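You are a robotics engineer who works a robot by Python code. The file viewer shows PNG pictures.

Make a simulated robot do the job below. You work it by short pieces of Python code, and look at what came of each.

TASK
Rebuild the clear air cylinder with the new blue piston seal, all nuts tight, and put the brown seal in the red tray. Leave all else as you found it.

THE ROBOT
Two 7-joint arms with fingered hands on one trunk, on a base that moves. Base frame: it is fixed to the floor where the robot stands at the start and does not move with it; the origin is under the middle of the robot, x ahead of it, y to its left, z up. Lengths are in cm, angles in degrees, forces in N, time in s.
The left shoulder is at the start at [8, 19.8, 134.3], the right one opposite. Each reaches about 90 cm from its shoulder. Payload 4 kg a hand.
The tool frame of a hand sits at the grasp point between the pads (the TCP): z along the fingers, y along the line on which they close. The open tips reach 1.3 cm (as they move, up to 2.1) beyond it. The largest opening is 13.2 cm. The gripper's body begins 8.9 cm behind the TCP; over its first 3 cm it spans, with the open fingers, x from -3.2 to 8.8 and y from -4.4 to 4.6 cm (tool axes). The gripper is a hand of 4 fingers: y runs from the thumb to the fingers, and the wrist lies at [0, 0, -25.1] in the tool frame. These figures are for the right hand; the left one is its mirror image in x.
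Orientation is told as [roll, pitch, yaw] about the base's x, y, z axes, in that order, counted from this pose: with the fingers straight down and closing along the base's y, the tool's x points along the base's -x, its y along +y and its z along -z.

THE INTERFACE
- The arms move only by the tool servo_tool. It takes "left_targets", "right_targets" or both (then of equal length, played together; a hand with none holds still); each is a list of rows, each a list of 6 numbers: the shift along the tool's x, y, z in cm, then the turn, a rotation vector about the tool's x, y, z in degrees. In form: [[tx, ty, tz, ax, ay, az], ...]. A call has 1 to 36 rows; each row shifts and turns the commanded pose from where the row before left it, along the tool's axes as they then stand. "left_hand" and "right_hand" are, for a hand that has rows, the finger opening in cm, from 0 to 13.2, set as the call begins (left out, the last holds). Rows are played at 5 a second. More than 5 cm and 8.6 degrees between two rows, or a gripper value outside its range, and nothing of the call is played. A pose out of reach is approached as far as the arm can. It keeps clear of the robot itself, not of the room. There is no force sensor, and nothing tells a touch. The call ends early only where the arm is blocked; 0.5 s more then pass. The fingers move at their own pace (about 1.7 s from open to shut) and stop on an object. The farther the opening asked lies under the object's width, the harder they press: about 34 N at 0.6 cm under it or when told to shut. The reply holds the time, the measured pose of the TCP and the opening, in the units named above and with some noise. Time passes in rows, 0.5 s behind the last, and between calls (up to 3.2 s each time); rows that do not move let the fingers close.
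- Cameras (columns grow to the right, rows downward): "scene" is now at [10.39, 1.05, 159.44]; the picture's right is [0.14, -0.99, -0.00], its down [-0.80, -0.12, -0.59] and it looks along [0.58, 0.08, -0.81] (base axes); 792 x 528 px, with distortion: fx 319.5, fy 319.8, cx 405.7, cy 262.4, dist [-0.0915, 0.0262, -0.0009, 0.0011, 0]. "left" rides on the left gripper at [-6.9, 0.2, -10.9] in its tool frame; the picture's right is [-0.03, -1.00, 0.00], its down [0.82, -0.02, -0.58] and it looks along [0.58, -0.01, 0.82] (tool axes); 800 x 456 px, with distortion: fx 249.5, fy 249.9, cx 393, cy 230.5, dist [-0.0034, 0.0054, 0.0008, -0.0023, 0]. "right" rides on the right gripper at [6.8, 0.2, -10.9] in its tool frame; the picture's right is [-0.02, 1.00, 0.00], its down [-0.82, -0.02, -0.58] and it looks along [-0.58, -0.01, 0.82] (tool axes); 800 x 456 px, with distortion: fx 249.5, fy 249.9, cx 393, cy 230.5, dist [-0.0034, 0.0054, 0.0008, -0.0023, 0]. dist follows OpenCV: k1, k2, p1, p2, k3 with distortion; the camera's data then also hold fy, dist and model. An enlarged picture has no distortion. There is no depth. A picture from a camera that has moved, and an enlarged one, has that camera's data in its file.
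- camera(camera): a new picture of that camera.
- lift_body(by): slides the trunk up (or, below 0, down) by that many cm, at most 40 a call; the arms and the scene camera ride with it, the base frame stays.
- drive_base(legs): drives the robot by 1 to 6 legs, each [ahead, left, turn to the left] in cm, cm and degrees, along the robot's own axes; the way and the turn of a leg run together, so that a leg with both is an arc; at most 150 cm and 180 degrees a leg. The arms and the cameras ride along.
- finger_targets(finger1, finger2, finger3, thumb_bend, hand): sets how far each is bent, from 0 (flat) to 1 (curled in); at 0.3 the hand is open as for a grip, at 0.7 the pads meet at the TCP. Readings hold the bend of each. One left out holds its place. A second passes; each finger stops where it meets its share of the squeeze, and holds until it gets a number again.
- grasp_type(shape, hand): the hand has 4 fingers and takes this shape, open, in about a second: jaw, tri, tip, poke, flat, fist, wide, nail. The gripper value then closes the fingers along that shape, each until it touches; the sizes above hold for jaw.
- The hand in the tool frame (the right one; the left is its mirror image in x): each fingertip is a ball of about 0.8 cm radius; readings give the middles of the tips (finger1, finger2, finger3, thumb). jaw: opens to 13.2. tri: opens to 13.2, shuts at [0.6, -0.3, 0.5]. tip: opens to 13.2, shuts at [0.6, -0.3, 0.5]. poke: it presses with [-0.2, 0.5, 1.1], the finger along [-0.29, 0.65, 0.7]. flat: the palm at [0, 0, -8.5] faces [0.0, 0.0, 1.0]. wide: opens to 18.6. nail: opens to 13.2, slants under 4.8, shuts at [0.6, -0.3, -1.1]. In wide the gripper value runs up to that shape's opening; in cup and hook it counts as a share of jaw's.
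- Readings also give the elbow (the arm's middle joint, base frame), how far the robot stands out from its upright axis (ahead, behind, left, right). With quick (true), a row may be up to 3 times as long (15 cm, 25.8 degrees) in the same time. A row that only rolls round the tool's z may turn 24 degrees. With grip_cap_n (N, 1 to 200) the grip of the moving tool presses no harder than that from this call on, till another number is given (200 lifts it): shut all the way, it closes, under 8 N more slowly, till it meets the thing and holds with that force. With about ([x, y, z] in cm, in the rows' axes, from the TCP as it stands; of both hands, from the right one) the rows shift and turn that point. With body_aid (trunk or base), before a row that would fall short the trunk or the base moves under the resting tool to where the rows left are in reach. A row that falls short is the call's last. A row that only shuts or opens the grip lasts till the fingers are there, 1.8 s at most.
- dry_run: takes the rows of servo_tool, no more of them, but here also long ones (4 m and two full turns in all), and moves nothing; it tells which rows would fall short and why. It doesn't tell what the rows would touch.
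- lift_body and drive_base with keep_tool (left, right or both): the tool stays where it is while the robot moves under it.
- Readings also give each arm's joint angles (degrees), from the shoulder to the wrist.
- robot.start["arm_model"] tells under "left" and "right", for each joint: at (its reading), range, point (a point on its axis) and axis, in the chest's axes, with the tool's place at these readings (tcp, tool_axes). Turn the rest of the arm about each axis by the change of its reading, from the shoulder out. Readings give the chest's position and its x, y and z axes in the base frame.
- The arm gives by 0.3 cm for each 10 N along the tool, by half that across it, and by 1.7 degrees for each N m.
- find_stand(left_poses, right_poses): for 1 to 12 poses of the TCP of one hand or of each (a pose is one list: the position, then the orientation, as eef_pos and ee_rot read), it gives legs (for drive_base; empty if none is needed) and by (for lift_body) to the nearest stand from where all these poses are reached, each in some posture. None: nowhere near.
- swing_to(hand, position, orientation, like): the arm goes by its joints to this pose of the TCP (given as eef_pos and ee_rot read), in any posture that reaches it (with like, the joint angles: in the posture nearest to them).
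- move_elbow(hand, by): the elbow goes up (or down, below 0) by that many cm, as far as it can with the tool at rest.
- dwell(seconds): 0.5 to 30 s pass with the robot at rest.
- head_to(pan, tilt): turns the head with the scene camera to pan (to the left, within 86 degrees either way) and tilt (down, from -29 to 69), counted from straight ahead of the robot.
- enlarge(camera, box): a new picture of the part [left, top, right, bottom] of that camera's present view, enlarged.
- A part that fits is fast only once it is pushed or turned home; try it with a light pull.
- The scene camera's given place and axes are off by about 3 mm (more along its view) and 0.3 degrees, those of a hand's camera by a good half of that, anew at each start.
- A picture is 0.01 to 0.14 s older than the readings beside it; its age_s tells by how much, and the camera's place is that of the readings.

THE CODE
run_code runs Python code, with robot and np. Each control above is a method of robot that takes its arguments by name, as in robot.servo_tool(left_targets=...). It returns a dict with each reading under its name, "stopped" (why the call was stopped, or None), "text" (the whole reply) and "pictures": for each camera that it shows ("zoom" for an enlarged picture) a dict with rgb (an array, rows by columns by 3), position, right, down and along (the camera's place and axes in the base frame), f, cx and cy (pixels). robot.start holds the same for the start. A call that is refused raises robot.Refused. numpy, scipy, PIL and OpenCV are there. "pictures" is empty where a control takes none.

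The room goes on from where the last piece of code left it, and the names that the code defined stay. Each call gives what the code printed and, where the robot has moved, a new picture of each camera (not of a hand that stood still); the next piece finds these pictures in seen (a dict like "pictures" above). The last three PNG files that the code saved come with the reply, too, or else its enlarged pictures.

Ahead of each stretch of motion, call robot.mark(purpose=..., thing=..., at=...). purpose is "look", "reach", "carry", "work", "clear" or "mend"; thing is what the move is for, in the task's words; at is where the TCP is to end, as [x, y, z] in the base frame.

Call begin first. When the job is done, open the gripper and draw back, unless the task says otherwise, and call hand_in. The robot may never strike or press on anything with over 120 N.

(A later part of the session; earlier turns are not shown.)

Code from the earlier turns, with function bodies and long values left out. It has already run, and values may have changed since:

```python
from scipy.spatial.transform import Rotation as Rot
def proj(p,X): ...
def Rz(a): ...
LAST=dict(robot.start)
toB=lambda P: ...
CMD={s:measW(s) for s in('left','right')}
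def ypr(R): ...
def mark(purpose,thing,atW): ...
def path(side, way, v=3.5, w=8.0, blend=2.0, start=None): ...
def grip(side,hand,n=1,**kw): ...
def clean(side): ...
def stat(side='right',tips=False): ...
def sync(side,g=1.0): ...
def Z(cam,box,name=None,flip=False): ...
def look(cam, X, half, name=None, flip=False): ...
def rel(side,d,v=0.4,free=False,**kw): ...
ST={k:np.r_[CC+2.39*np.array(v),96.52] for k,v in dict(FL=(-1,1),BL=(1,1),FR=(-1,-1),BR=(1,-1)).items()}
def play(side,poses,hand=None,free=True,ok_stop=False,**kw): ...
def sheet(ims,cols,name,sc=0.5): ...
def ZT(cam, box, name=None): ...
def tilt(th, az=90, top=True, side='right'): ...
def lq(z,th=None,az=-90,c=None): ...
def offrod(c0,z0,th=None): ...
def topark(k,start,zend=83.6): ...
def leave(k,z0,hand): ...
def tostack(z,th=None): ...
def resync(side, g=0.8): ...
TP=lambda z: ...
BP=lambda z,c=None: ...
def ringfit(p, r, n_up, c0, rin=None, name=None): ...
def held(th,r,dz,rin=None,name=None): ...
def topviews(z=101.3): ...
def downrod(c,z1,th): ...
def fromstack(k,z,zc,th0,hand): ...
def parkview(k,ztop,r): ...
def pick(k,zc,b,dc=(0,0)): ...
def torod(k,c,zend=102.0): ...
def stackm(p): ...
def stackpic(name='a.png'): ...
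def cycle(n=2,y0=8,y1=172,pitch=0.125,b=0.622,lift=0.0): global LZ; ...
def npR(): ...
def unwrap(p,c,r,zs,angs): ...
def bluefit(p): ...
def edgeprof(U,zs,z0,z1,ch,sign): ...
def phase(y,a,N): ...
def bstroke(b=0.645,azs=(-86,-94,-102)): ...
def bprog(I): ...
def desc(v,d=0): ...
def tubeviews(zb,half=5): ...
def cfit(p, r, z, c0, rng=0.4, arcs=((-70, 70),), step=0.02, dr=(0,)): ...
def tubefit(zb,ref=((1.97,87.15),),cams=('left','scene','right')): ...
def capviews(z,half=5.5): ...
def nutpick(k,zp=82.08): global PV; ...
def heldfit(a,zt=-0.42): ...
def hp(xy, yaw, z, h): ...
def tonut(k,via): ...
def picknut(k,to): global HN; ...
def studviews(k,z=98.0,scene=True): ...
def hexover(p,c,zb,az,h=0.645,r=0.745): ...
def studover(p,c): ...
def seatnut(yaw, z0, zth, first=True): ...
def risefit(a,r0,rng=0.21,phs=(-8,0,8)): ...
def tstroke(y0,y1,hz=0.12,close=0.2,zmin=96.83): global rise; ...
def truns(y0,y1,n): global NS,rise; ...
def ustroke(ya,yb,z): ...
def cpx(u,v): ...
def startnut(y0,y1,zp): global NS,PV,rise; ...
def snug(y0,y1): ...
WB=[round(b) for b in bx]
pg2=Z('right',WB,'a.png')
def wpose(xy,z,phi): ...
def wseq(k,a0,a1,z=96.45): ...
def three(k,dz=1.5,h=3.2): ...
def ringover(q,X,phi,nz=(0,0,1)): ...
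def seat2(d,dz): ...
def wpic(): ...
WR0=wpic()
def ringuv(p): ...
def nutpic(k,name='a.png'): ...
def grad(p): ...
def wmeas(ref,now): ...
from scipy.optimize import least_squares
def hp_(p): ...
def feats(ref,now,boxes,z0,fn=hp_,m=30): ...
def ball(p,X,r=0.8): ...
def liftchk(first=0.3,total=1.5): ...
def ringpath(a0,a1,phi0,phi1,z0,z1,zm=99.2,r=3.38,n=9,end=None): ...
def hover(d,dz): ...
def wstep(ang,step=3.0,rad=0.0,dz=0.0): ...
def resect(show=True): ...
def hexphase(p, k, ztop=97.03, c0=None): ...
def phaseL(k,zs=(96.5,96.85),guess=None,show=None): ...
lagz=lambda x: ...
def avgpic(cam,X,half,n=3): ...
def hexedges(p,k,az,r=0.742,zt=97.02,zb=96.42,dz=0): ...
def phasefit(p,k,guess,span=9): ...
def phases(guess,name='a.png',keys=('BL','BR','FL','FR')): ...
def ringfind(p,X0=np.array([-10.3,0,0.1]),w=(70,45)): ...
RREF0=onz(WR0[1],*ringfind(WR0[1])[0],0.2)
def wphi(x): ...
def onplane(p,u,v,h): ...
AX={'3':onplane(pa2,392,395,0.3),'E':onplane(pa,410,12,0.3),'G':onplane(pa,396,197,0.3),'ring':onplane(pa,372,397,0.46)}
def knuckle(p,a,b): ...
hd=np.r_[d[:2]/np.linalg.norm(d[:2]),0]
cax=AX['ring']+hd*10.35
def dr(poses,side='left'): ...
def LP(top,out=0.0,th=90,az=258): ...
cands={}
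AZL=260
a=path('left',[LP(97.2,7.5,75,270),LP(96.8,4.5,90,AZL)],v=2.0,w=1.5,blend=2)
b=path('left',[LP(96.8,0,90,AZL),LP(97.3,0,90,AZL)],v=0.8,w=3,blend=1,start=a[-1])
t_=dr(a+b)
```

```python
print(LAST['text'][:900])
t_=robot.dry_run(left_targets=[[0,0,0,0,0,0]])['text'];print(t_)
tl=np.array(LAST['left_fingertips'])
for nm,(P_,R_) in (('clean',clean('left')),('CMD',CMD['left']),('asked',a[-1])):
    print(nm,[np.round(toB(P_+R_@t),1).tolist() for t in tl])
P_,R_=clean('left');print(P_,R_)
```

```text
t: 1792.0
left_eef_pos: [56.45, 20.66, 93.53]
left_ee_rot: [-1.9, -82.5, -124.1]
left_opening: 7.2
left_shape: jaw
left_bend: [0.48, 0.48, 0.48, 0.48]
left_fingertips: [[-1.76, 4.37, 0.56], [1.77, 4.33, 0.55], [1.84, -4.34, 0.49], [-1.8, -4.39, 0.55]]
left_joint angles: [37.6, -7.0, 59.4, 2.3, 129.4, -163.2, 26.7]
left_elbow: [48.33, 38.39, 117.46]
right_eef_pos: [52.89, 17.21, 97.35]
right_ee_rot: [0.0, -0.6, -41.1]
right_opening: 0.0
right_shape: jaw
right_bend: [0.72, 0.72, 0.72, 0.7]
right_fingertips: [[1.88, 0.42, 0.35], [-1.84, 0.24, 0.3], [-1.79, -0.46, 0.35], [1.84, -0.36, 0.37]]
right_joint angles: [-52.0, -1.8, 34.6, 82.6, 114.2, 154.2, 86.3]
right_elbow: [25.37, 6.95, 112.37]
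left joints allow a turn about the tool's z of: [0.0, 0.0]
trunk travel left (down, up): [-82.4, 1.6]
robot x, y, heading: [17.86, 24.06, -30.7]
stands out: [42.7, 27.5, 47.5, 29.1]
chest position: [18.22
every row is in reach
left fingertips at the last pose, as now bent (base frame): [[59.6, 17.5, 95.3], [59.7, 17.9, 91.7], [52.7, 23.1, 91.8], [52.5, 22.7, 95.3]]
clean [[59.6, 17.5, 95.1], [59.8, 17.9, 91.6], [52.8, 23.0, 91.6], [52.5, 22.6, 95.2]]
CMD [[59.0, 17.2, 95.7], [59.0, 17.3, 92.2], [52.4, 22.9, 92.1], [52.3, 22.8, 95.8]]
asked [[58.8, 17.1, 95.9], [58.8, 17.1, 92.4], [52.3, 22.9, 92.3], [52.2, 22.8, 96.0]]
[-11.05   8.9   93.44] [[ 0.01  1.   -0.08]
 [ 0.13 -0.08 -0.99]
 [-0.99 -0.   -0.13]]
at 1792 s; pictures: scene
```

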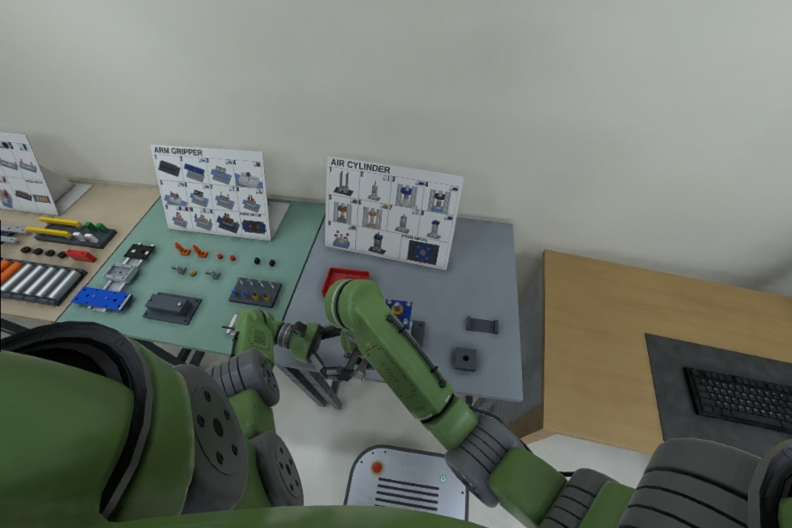

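```python
sync('left',1.0);CMD['left']=(CMD['left'][0]+[0,0,0.08],CMD['left'][1])
RLs=tilt(80.5,265.5,True,'left')
Pr,Rr=clean('right')
def railpose(s_in,top,zin=0.05):
    Xc=AX['ring']+hd*s_in;Xc[2]=top
    return (Xc-RLs@np.array([-2.6,4.63,zin]),RLs)
T=railpose(5.4,97.45)
for nm,q in (('in tip',[-1.8,4.37,.55]),('in kn',[-1.8,5.4,-1.4]),('out tip',[-1.8,-4.37,.55]),('out kn',[-1.8,-5.4,-1.4]),('out mid',[-1.8,-5.4,-4.9]),('palm top',[-8.8,0,-8.9]),('cam',[-6.9,0,-10.9])):
    X=T[0]+T[1]@q;print(nm,X,'right tool',Rr.T@(X-Pr),'s',round((X-AX['ring'])@hd,2),'side',round(np.cross(hd,X-AX['ring'])[2],2))
print(T[0],CMD['left'][0])
low=(T[0]-[0,0,0.75],RLs);pre=(low[0]-np.r_[RLs[:2,2],0]*3.0,RLs)
a=path('left',[pre,low],v=0.9,w=1.0,blend=1.5);print(len(a),dr(a+[T]))
for p_,R_ in a: print(Rr.T@(p_+R_@[-1.8,4.37,.55]-Pr),Rr.T@(p_+R_@[-1.8,-4.37,.55]-Pr))
```

```text
in tip [-7.56  2.93 96.58] right tool [-4.82 -0.43  0.81] s 5.59 side 0.4
in kn [-6.38  4.76 96.9 ] right tool [-5.67  1.58  0.49] s 4.91 side -1.67
out tip [-16.27   3.61  96.58] right tool [ 3.88 -1.24  0.74] s 14.21 side 1.89
out kn [-17.15   5.61  96.9 ] right tool [5.08 0.58 0.4 ] s 15.55 side 0.17
out mid [-16.88   9.05  97.48] right tool [ 5.4   4.02 -0.17] s 16.14 side -3.23
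palm top [-11.28  11.41 105.04] right tool [ 0.22  7.3  -7.7 ] s 11.29 side -6.9
cam [-11.1   13.69 103.5 ] right tool [ 0.44  9.57 -6.15] s 11.68 side -9.15
[-11.85   4.11  94.89] [-11.05   8.9   93.52]
8 every row is in reach
[-4.76  4.24  2.1 ] [3.95 3.46 2.  ]
[-4.68  3.59  1.9 ] [4.03 2.8  1.81]
[-4.59  2.83  1.67] [4.11 2.02 1.59]
[-4.59  2.05  1.56] [4.11 1.24 1.49]
[-4.66  1.26  1.56] [4.04 0.45 1.48]
[-4.73  0.47  1.56] [ 3.97 -0.34  1.49]
[-4.79 -0.2   1.56] [ 3.91 -1.01  1.49]
[-4.82 -0.43  1.56] [ 3.89 -1.24  1.49]
at 1792 s; pictures: scene
```

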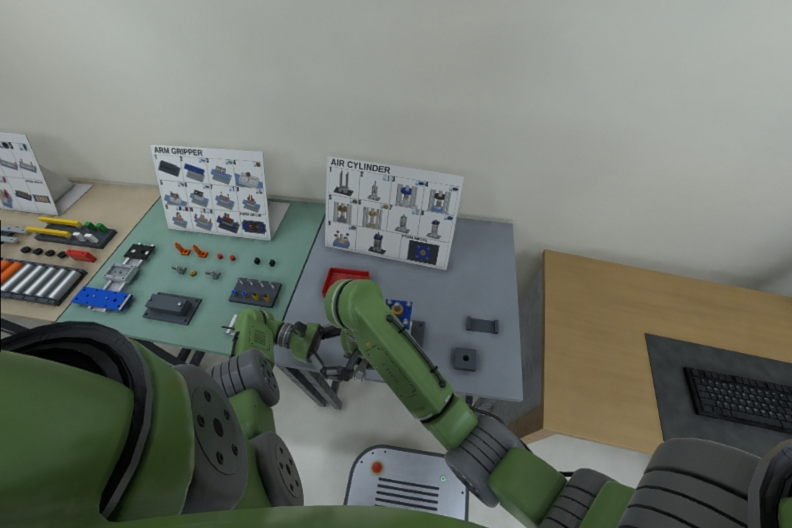

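```python
T=railpose(5.6,97.45)
low=(T[0]-[0,0,0.75],RLs);pre=(low[0]-np.r_[RLs[:2,2],0]*3.0,RLs)
a=path('left',[pre,low],v=0.8,w=1.0,blend=1.5)
play('left',a[:4],free=False);stat('left')
e=clean('left')[0]-CMD['left'][0];assert np.linalg.norm(e)<0.35,e
play('left',a[4:],free=False);stat('left');stat('right')
pl=look('left',np.r_[cax[:2],97.5],9,'a.png')
pa=Z('right',[300,60,560,360],'b.png')
```

```text
left t 1793.3 pos [-11.93   6.6   94.17] rpy [ -0.41 -81.2  -94.48] err [-0.08 -0.05  0.03] [-0.68  0.12 -0.39] open 7.2 j [  36.  -17.   67.    9.  131. -162.   30.] trunk 141.49 stop None
left t 1795.2 pos [-12.13   4.1   94.26] rpy [ -1.02 -81.27 -93.92] err [-0.09 -0.05  0.11] [-0.76  0.22 -0.43] open 7.2 j [  32.  -24.   69.   15.  129. -157.   28.] trunk 141.11 stop None
right t 1795.2 pos [-12.24   4.18  97.35] rpy [ 0.01 -0.46 -9.83] err [ 0.01 -0.02  0.01] [-0.19 -0.08  0.55] open 0.0 j [-52.  -1.  34.  83. 112. 157.  84.] trunk 141.11 stop None
at 1795 s; pictures: scene, left, a.png, b.png
```

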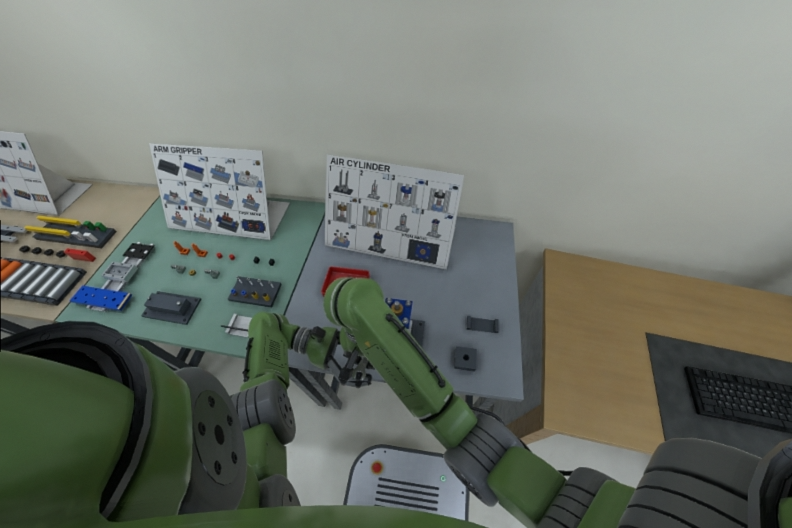

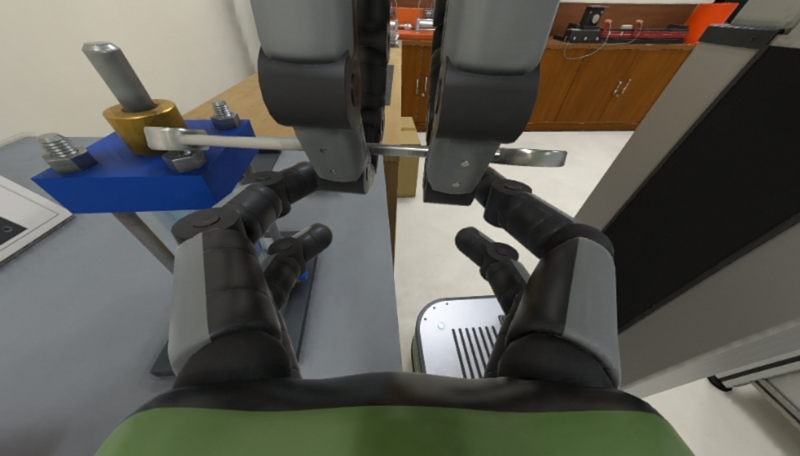

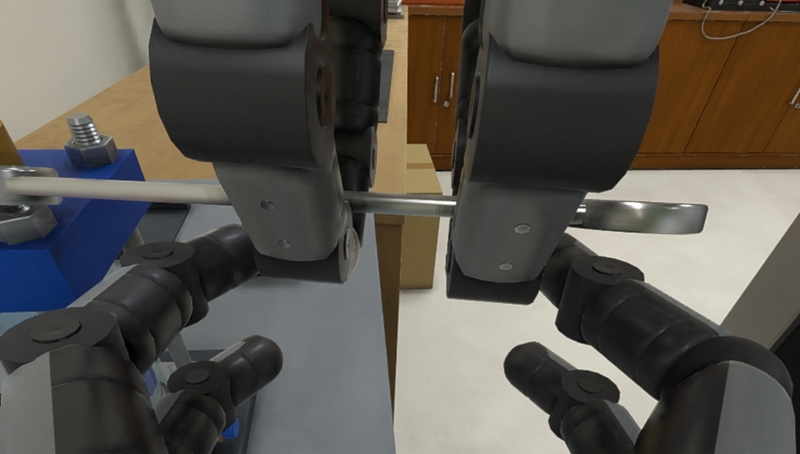

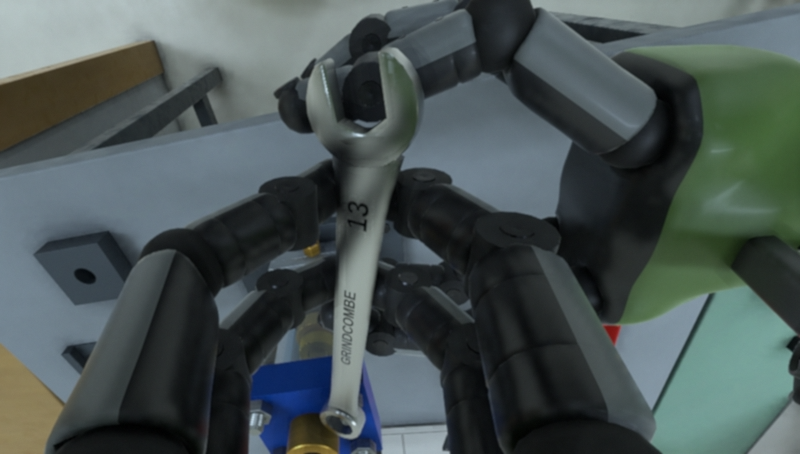

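```python
rel('left',[0,0,0.66],v=0.18);stat('left')
pl=look('left',np.r_[cax[:2],97.5],11,'a.png')
pa=Z('right',[300,60,560,360],'b.png')
look('left',ST['FL']+[0,0,0.8],2.5,'c.png');
```

```text
left t 1796.2 pos [-12.07   4.17  94.97] rpy [ -0.19 -81.18 -94.64] err [-0.03  0.01  0.17] [-0.68  0.08 -0.32] open 7.2 j [  32.  -25.   72.   14.  130. -158.   30.] trunk 141.11 stop None
at 1796 s; pictures: scene, left, a.png, b.png, c.png
```

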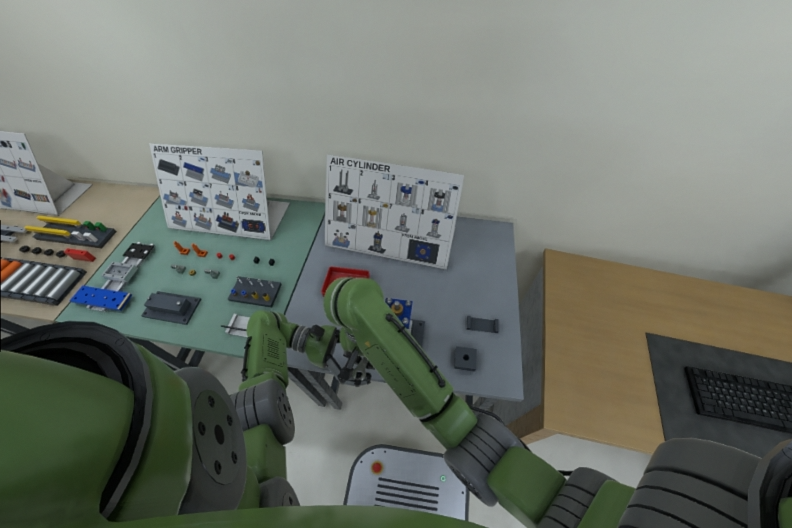

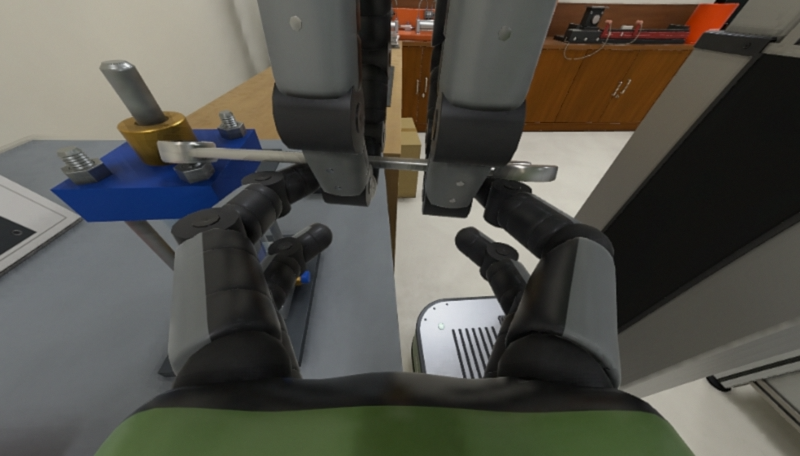

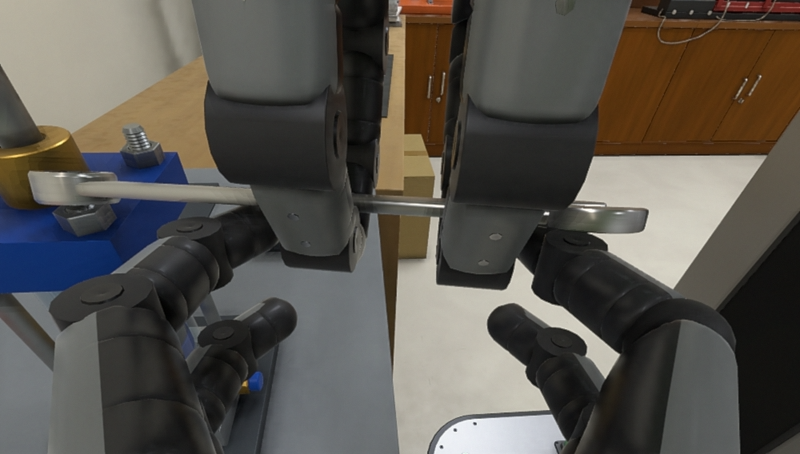

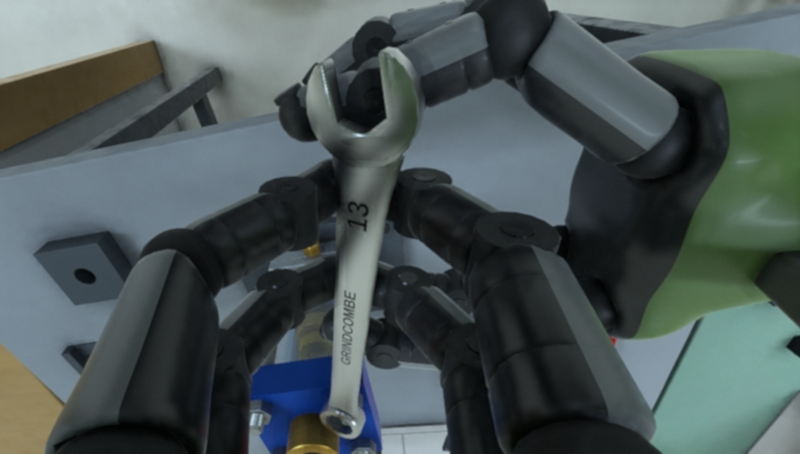

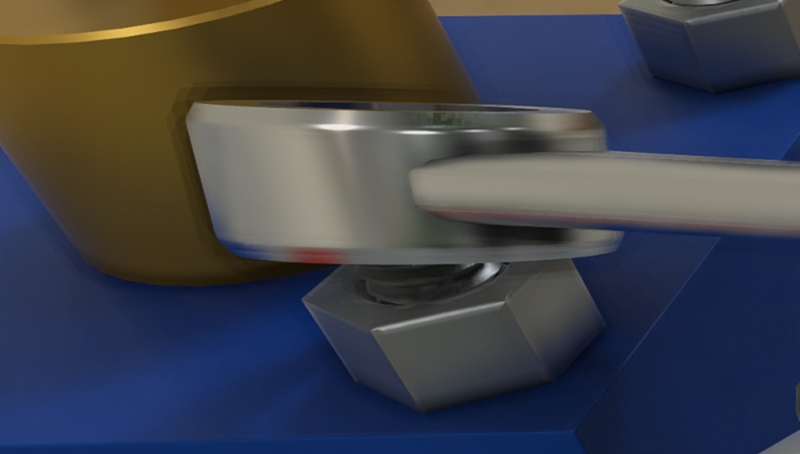

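```python
for h in (0.4,0.8):
    grip('right',h,1)
stat('right',True)
pl=look('left',np.r_[cax[:2],97.5],11,'a.png')
pa=Z('right',[300,60,560,360],'b.png')
look('left',ST['FL']+[0,0,0.8],2.5,'c.png');
```

```text
right t 1797.8 pos [-12.28   4.24  97.3 ] rpy [ 0.12 -0.43 -9.91] err [-0.03  0.04 -0.03] [-0.08 -0.07  0.47] open 0.75 j [-52.  -1.  34.  83. 112. 157.  84.] trunk 141.11 stop None
  tips [[1.76, 1.2, 0.49], [-1.81, 1.16, 0.58], [-1.82, -1.19, 0.47], [1.79, -1.2, 0.57]] [0.68, 0.68, 0.68, 0.67]
at 1798 s; pictures: scene, right, a.png, b.png, c.png
```

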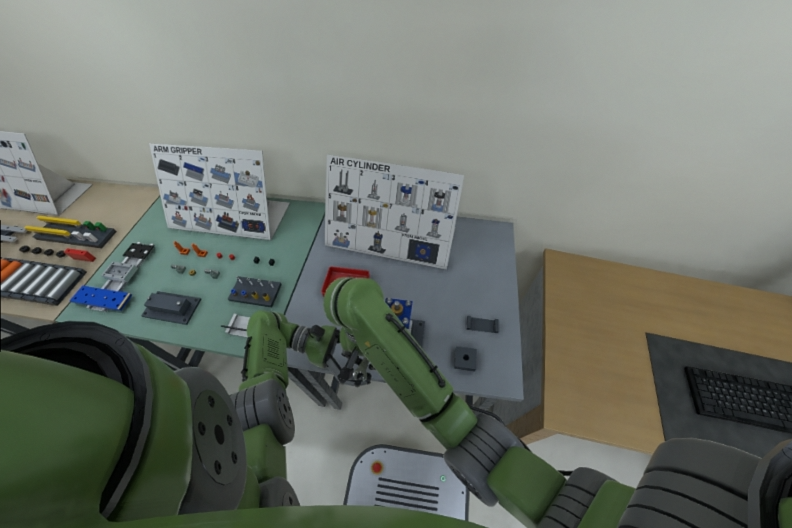

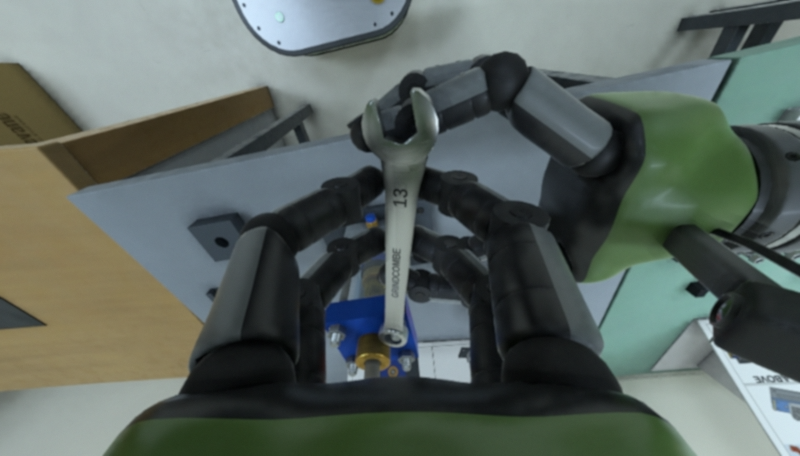

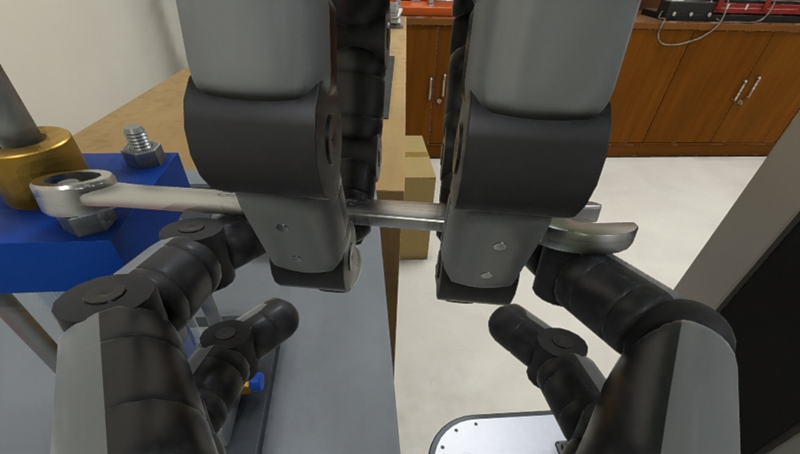

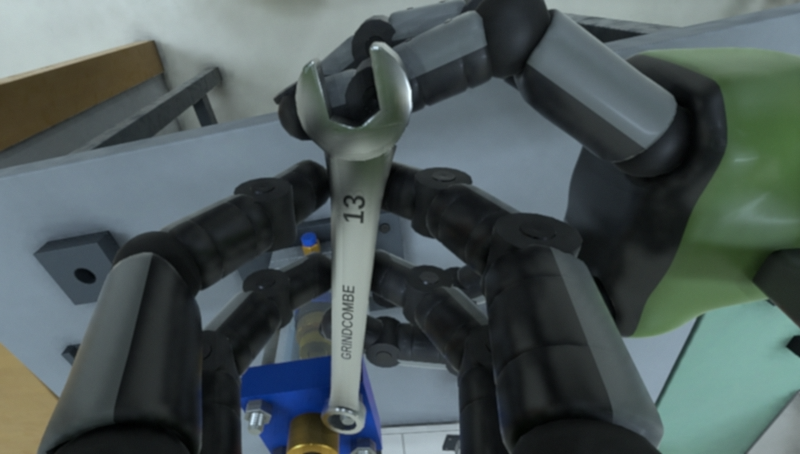

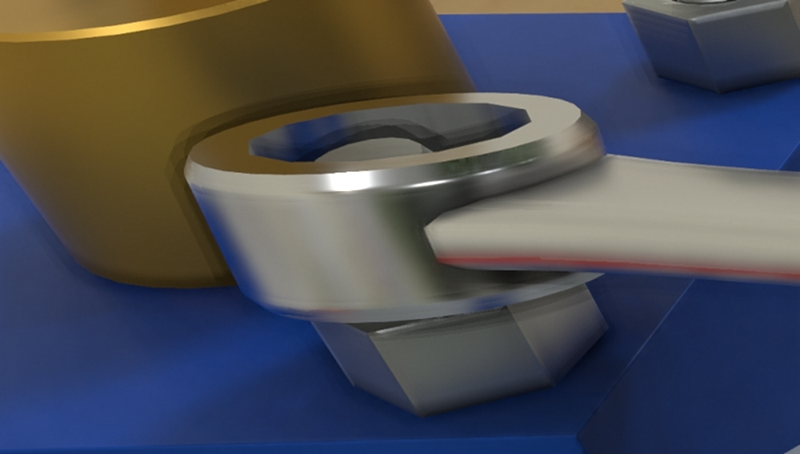

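```python
grip('right',2.9,1)
stat('right',True)
n0=ZT('right',[300,140,520,265],'a.png');n1=ZT('right',[335,245,515,347],'b.png')
pl=look('left',np.r_[cax[:2],97.5]+hd*-4,7,'c.png')
```

```text
right t 1798.6 pos [-12.29   4.23  97.3 ] rpy [ 0.12 -0.43 -9.9 ] err [-0.03  0.03 -0.03] [-0.08 -0.07  0.48] open 2.92 j [-52.  -1.  34.  83. 112. 157.  84.] trunk 141.11 stop None
  tips [[1.82, 2.25, 0.44], [-1.82, 2.32, 0.63], [-1.84, -2.29, 0.51], [1.77, -2.2, 0.52]] [0.61, 0.61, 0.61, 0.61]
at 1799 s; pictures: scene, right, a.png, b.png, c.png
```

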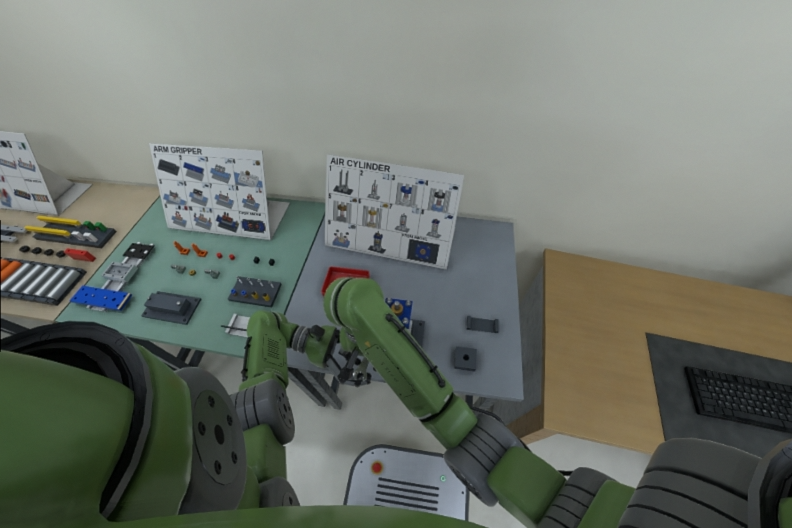

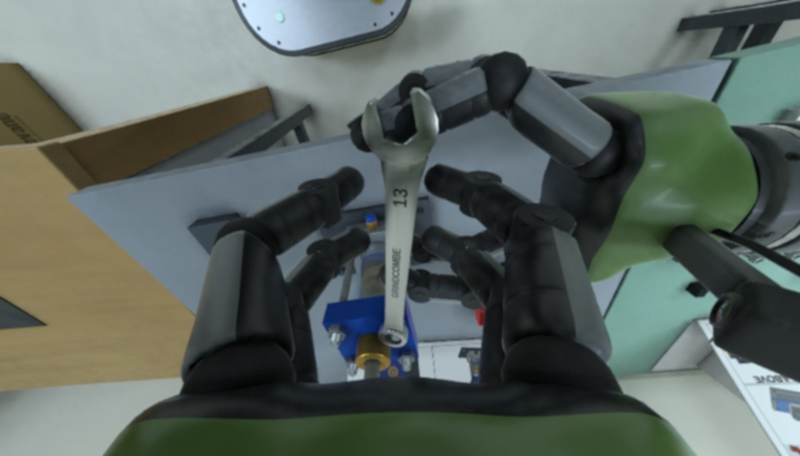

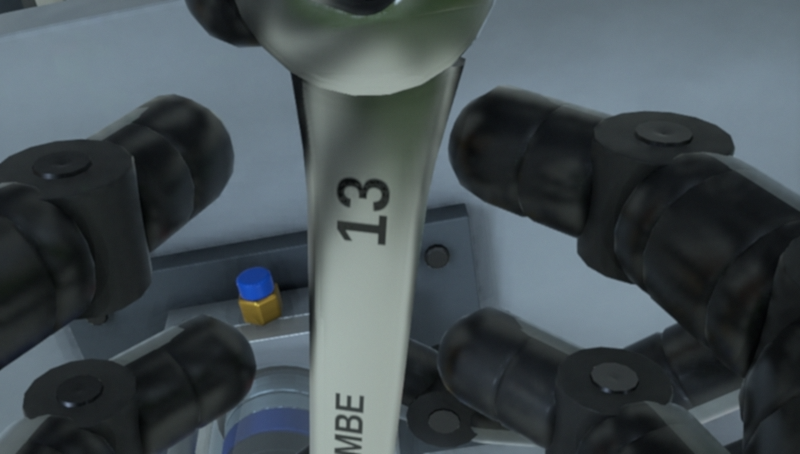

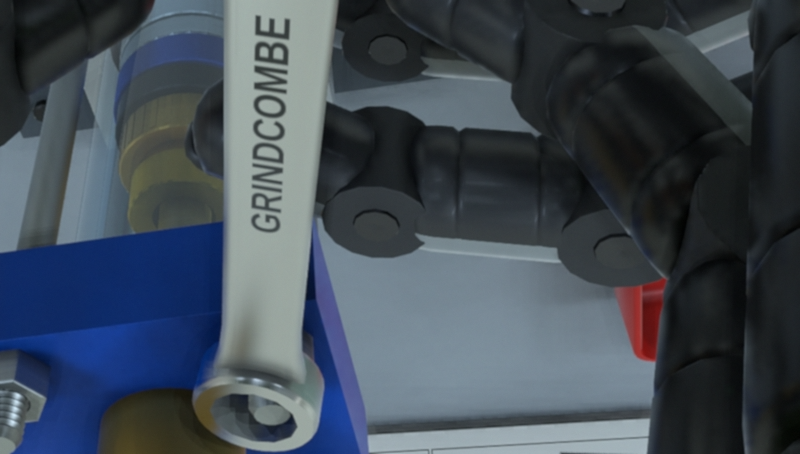

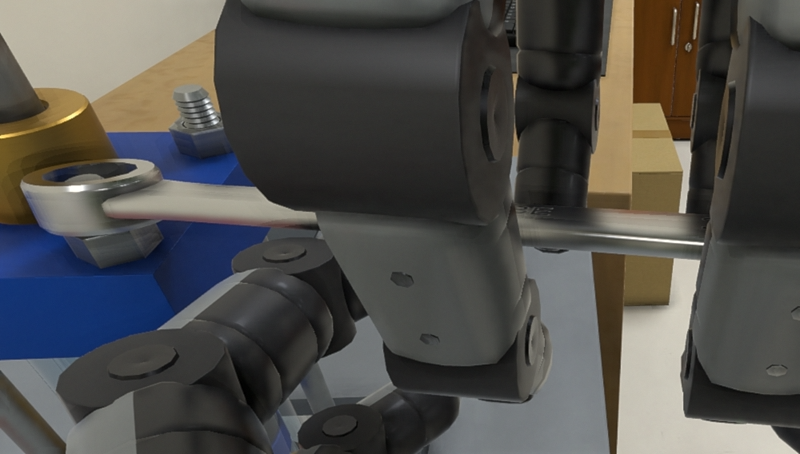

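```python
nr=ZT('right',[360,315,430,355],'a.png')
nw=ZT('right',WB,'b.png')
def wfit(nw,nr,marks,ringuv,q0=None):
    M=[np.array(m) for m in ([2.08,0.15,0.32],[1.55,0.15,0.32],[-1.43,0.04,0.32],[-5.22,-0.02,0.32])]
    def T(q): return Rot.from_rotvec(np.radians(q[3:])).as_matrix(),q[:3]
    def res(q):
        Rq,t=T(q);r=[proj(nw,Rq@m+t)-uv for m,uv in zip(M,marks)]
        for a,uv in ringuv.items():
            X=RREF0+0.735*np.array([np.cos(np.radians(a+1.4)),np.sin(np.radians(a+1.4)),0]);r.append((proj(nr,Rq@X+t)-uv)*0.5)
        return np.concatenate(r)
    o=least_squares(res,np.zeros(6));return o.x,np.round(o.fun,1),T(o.x)
```

```text
at 1799 s; pictures: a.png, b.png
```

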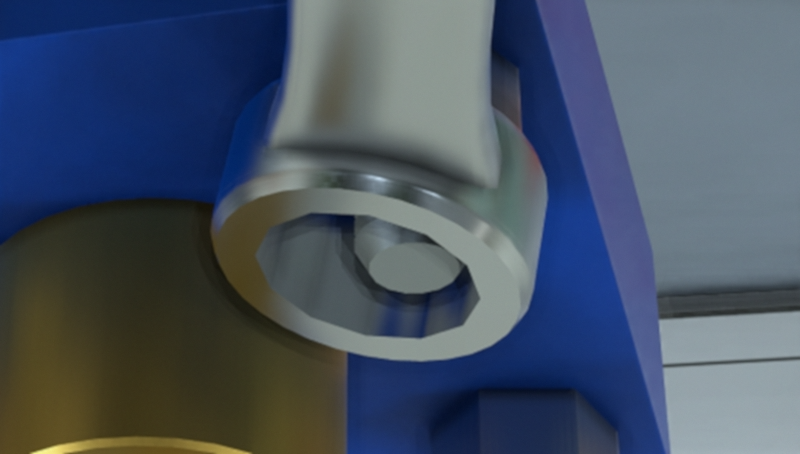

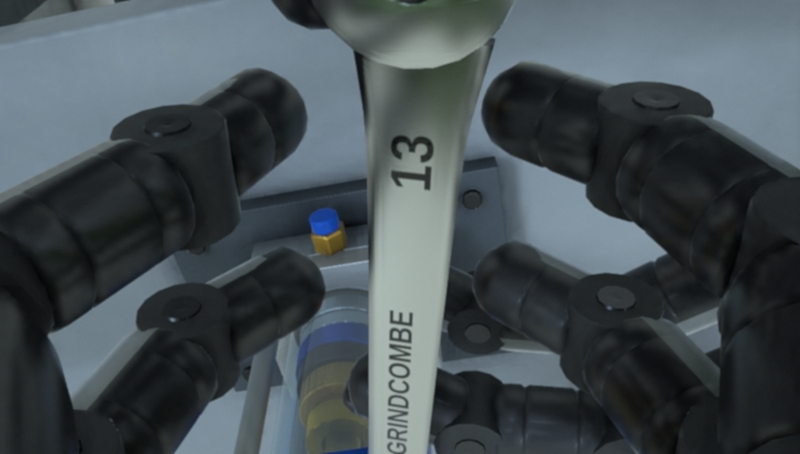

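```python
obs=[(nw,[2.08,0.15,0.32],(413,148),1),(nw,[1.55,0.15,0.32],(411,177),1),(nw,[-1.43,0.04,0.32],(401,318),1),(n1,[-5.22,-0.02,0.32],(266,223),0.7)]
for a_,uv in {270:(256,258),300:(271,230),330:(311,214),0:(368,216),60:(464,265),90:(480,298),120:(464,325),150:(420,338),180:(364,335),210:(309,318),240:(270,289)}.items():
    obs.append((nr,RREF0+0.735*np.array([np.cos(np.radians(a_+1.4)),np.sin(np.radians(a_+1.4)),0]),uv,0.3))
def wfit(obs):
    def res(q):
        Rq=Rot.from_rotvec(np.radians(q[3:])).as_matrix()
        return np.concatenate([(proj(p,Rq@np.array(m)+q[:3])-uv)*w for p,m,uv,w in obs])
    o=least_squares(res,np.zeros(6));return o.x,np.round(o.fun,1)
q,r_=wfit(obs);print(q,r_)
Rq=Rot.from_rotvec(np.radians(q[3:])).as_matrix();Pr,Rr=clean('right')
print('ring W',Pr+Rr@(Rq@RREF0+q[:3]),'axis',Rr@Rq@[1,0,0],'normal',Rr@Rq@[0,0,-1])
```

```text
[ -0.12   0.    -1.16 -10.03   2.78   1.97] [-0.8 -0.6  0.5  0.4  0.7 -0.3 -0.6  0.2  0.6 -0.1  0.5  0.4  0.8  1.   0.5  1.   0.1  0.4 -1.1 -0.  -1.5 -0.6 -0.7 -0.6 -0.1 -0.5  0.5 -0.6  0.6 -0.1]
ring W [-2.04  2.02 97.78] axis [-0.98  0.2   0.04] normal [ 0.01 -0.18  0.98]
at 1799 s; pictures: none, as the robot has not moved
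```

```python
resync('right',1.0)
Pr,Rr=CMD['right']
Rin=Rz(-0.8);tin=np.array([0.1,-0.04,0.0])
Rt=Rr@Rq@Rin.T;Pt=Pr+Rr@q[:3]-Rt@tin
print(Pt,ypr(Rt))
ps=path('right',[(Pt,Rt)],v=0.35,w=2.2,blend=1.0);t_=dr(ps,'right');print(len(ps),t_)
Pl,Rl=clean('left')
for nm,qq in (('in tip',[-1.8,4.37,.55]),('out tip',[-1.8,-4.37,.55]),('palm top',[-8.8,0,-8.9])): print(nm,Rt.T@(Pl+Rl@qq-Pt))
```

```text
[-12.09   4.16  98.49] [ 10.03   2.57 -12.45]
6 every row is in reach
in tip [-4.53 -0.5   1.56]
out tip [ 4.12 -1.71  1.74]
palm top [ 1.26  8.41 -5.1 ]
at 1799 s; pictures: scene
```

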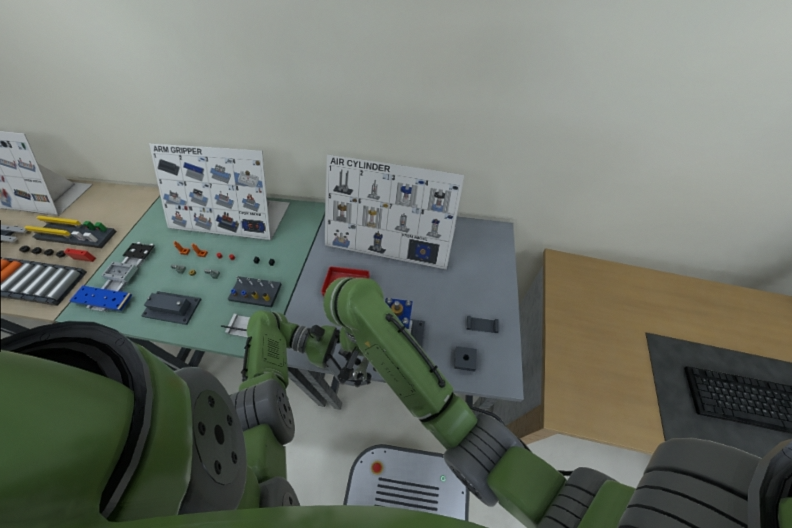

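```python
play('right',ps,free=False);stat('right',True)
x,n0,n1=resect()
sheet([pg2['rgb'],n0['rgb'],WR0[1]['rgb'],n1['rgb']],2,'a.png',0.9)
pl=look('left',np.r_[cax[:2],97.5],11,'b.png')
```

```text
right t 1800.2 pos [-12.27   4.1   98.47] rpy [ 10.26   2.41 -12.46] err [-0.19 -0.06 -0.03] [ 0.18 -0.2  -0.01] open 2.93 j [-47.  -4.  29.  95. 128. 147.  94.] trunk 141.19 stop None
  tips [[1.82, 2.25, 0.44], [-1.82, 2.32, 0.63], [-1.84, -2.29, 0.51], [1.77, -2.2, 0.52]] [0.61, 0.61, 0.61, 0.61]
scores [0.97, 0.97, 0.92, 0.89, 0.91, 0.91, 1] res [ 0.  -0.   0.  -0.   0.   0.2 -0.   0.1  0.1 -0.1 -0.2 -0.2  0.1  0.1]
shift [-0.   -0.06 -0.03] pitch,yaw [ 0.32 -1.35] ring [-10.4    0.03   0.23]
at 1800 s; pictures: scene, right, a.png, b.png
```

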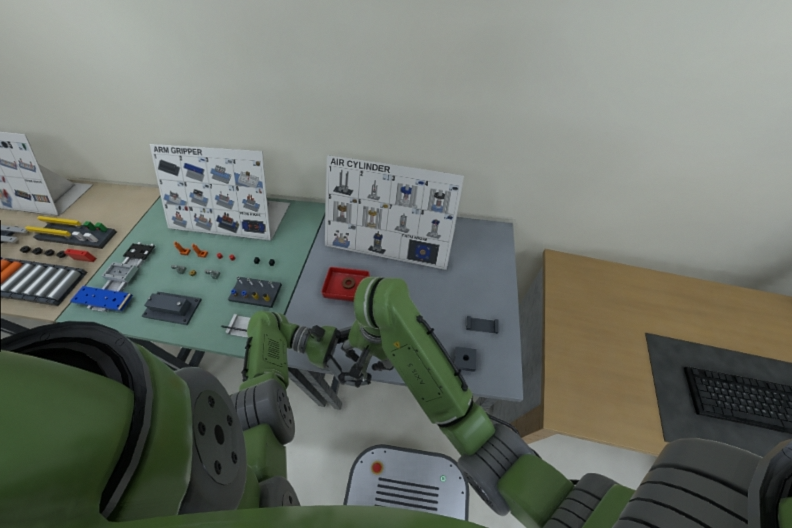

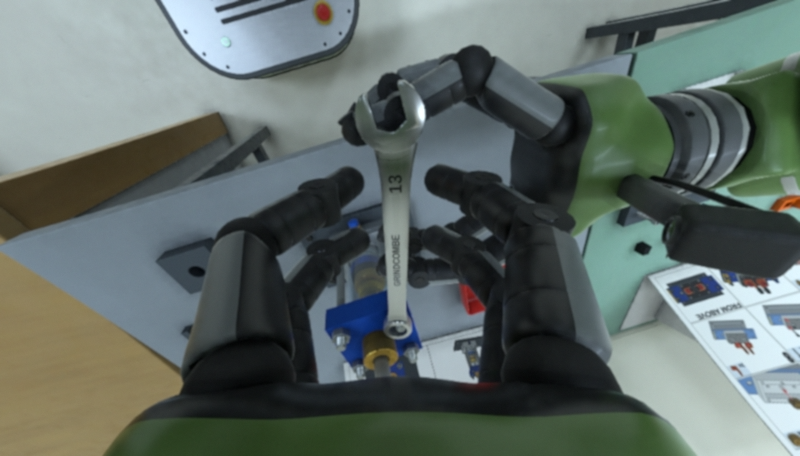

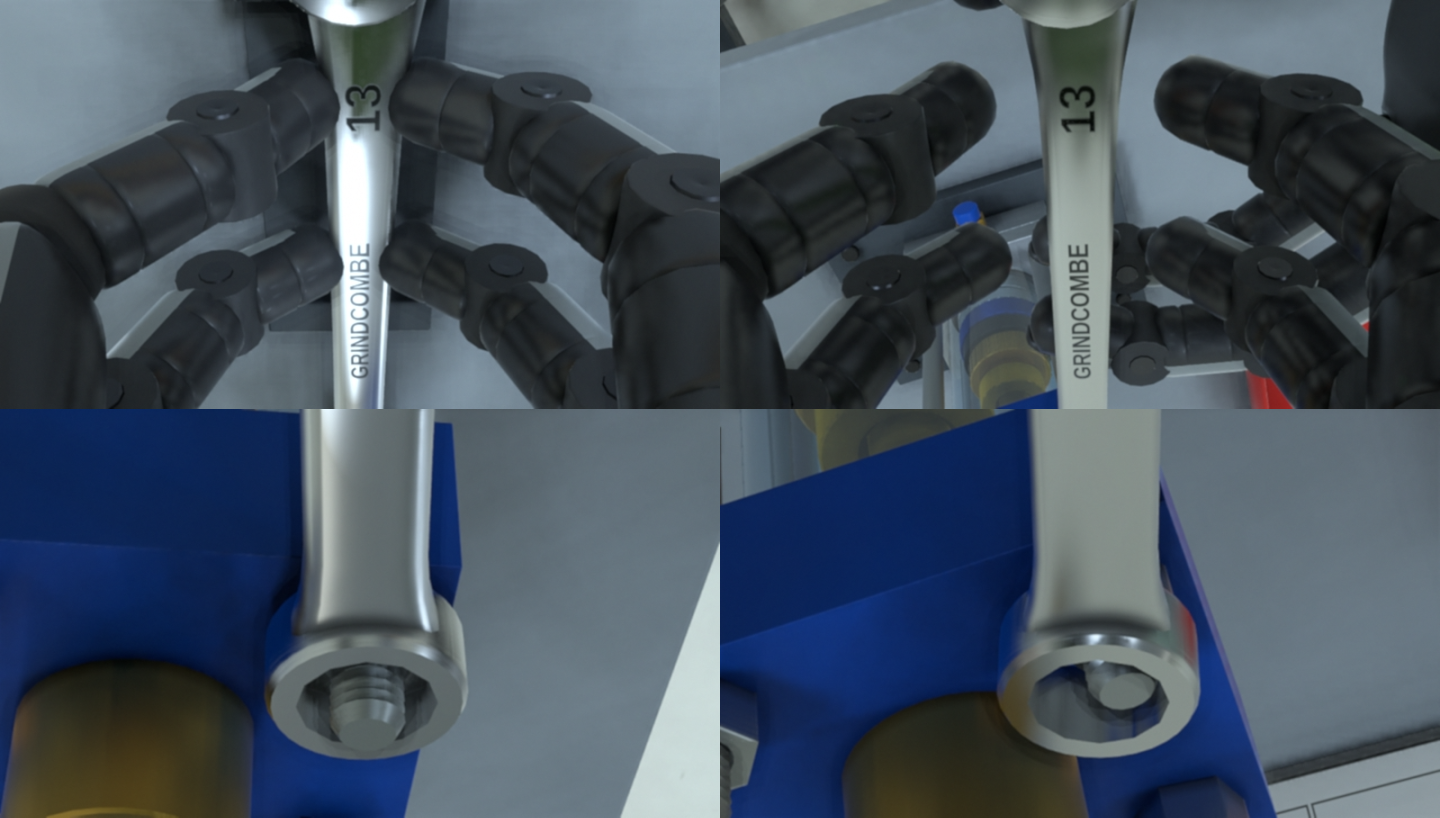

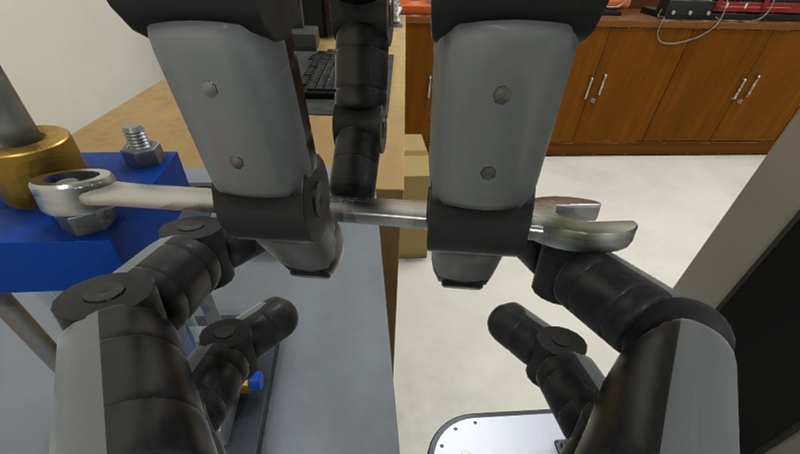

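```python
grip('right',0,1,grip_cap_n=12)
x,n0,n1=resect()
assert -0.13<x[2]<0.08,x
grip('right',0,1,grip_cap_n=200)
x,n0,n1=resect()
stat('right',True)
sheet([pg2['rgb'],n0['rgb'],WR0[1]['rgb'],n1['rgb']],2,'a.png',0.9)
```

```text
scores [0.97, 0.97, 0.94, 0.91, 0.93, 0.92, 1] res [ 0.1  0.   0.1 -0.1 -0.   0.2 -0.1  0.1  0.  -0.1 -0.3 -0.1  0.3  0. ]
shift [-0.01 -0.13 -0.08] pitch,yaw [ 0.11 -1.54] ring [-10.41  -0.     0.14]
scores [0.95, 0.97, 0.94, 0.91, 0.92, 0.94, 1] res [ 0.4  0.   0.2 -0.1 -0.2  0.2 -0.3  0.1 -0.3 -0.1 -0.7 -0.2  0.9  0. ]
shift [-0.   -0.1  -0.16] pitch,yaw [ 0.23 -1.22] ring [-10.4   -0.04   0.08]
right t 1802.8 pos [-12.29   4.12  98.44] rpy [ 10.21   2.46 -12.38] err [-0.2  -0.04 -0.05] [ 0.15 -0.15  0.06] open 1.12 j [-47.  -4.  29.  95. 128. 147.  94.] trunk 141.19 stop None
  tips [[1.86, 1.22, 0.48], [-1.79, 1.07, 0.53], [-1.89, -1.12, 0.36], [1.82, -1.24, 0.46]] [0.68, 0.68, 0.69, 0.66]
at 1803 s; pictures: scene, right, a.png
```

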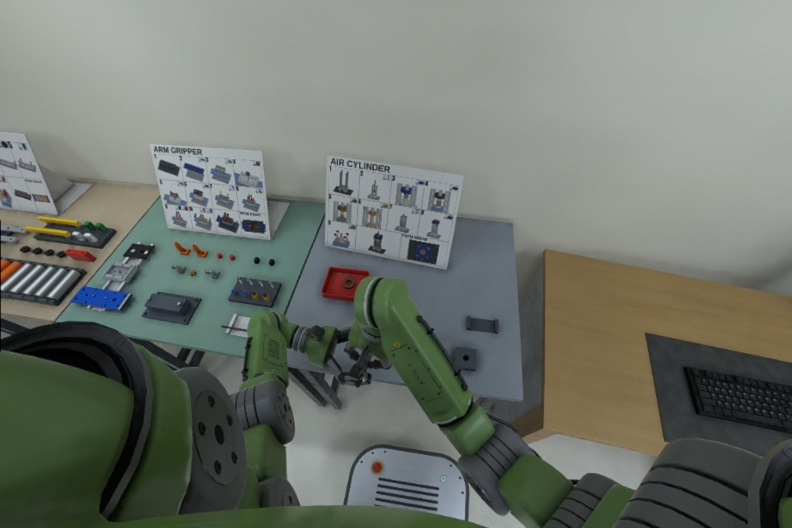

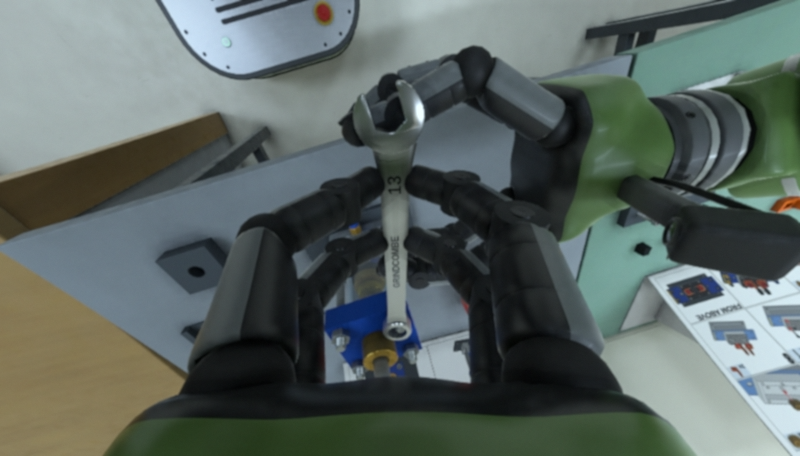

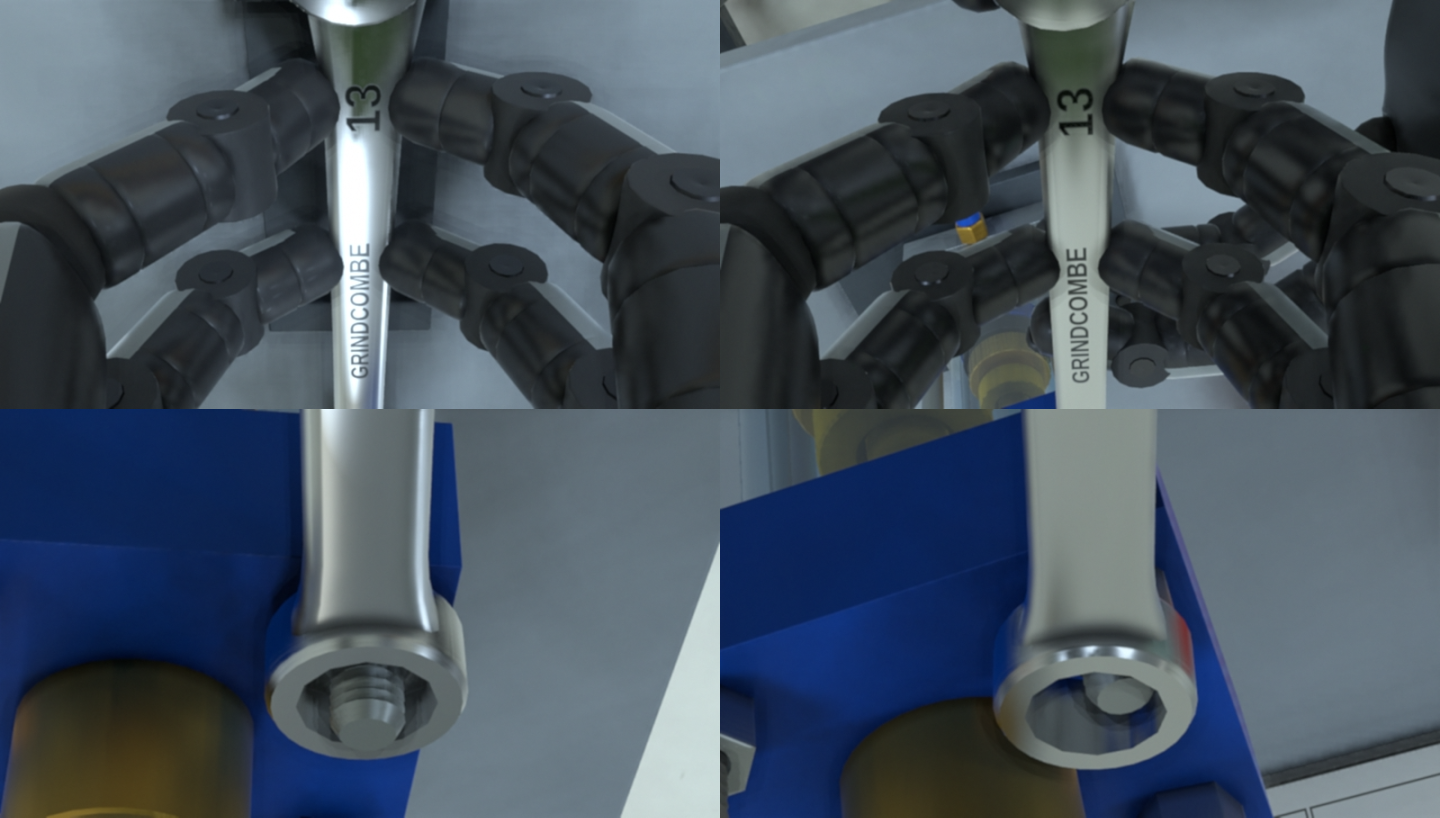

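```python
grip('right',1.9,1)
P,R=CMD['right']
play('right',[(P+R@[0,0,-0.12],R)],free=False)
x,n0,n1=resect()
grip('right',0,1,grip_cap_n=12)
x,n0,n1=resect()
assert -0.13<x[2]<0.14,x
grip('right',0,1,grip_cap_n=200)
x,n0,n1=resect()
stat('right',True)
sheet([pg2['rgb'],n0['rgb'],WR0[1]['rgb'],n1['rgb']],2,'a.png',0.9)
```

```text
scores [0.97, 0.95, 0.93, 0.91, 0.93, 0.93, 1] res [ 0.1 -0.   0.1 -0.  -0.1  0.2 -0.2  0.1 -0.  -0.1 -0.4 -0.2  0.4  0.1]
shift [-0.01 -0.14  0.15] pitch,yaw [ 0.16 -1.51] ring [-10.4   -0.02   0.38]
scores [0.62, 0.51, 0.63, 0.59, 0.89, 0.89, 1] res [ 1.2  0.1 -0.   0.  -0.4 -0.6 -0.  -0.  -1.   0.  -1.6  0.7  1.8 -0.2]
shift [-0.06 -0.26  0.79] pitch,yaw [-2.07 -1.31] ring [-10.45  -0.18   0.61]
Traceback (most recent call last):
  File "code376", line 8, in <module>
    assert -0.13<x[2]<0.14,x
           ^^^^^^^^^^^^^^^
AssertionError: [-0.06 -0.26  0.79 -2.07 -1.31]
at 1806 s; pictures: scene, right, 3959_zoom.png, 3962_zoom.png, 3963_zoom.png
```

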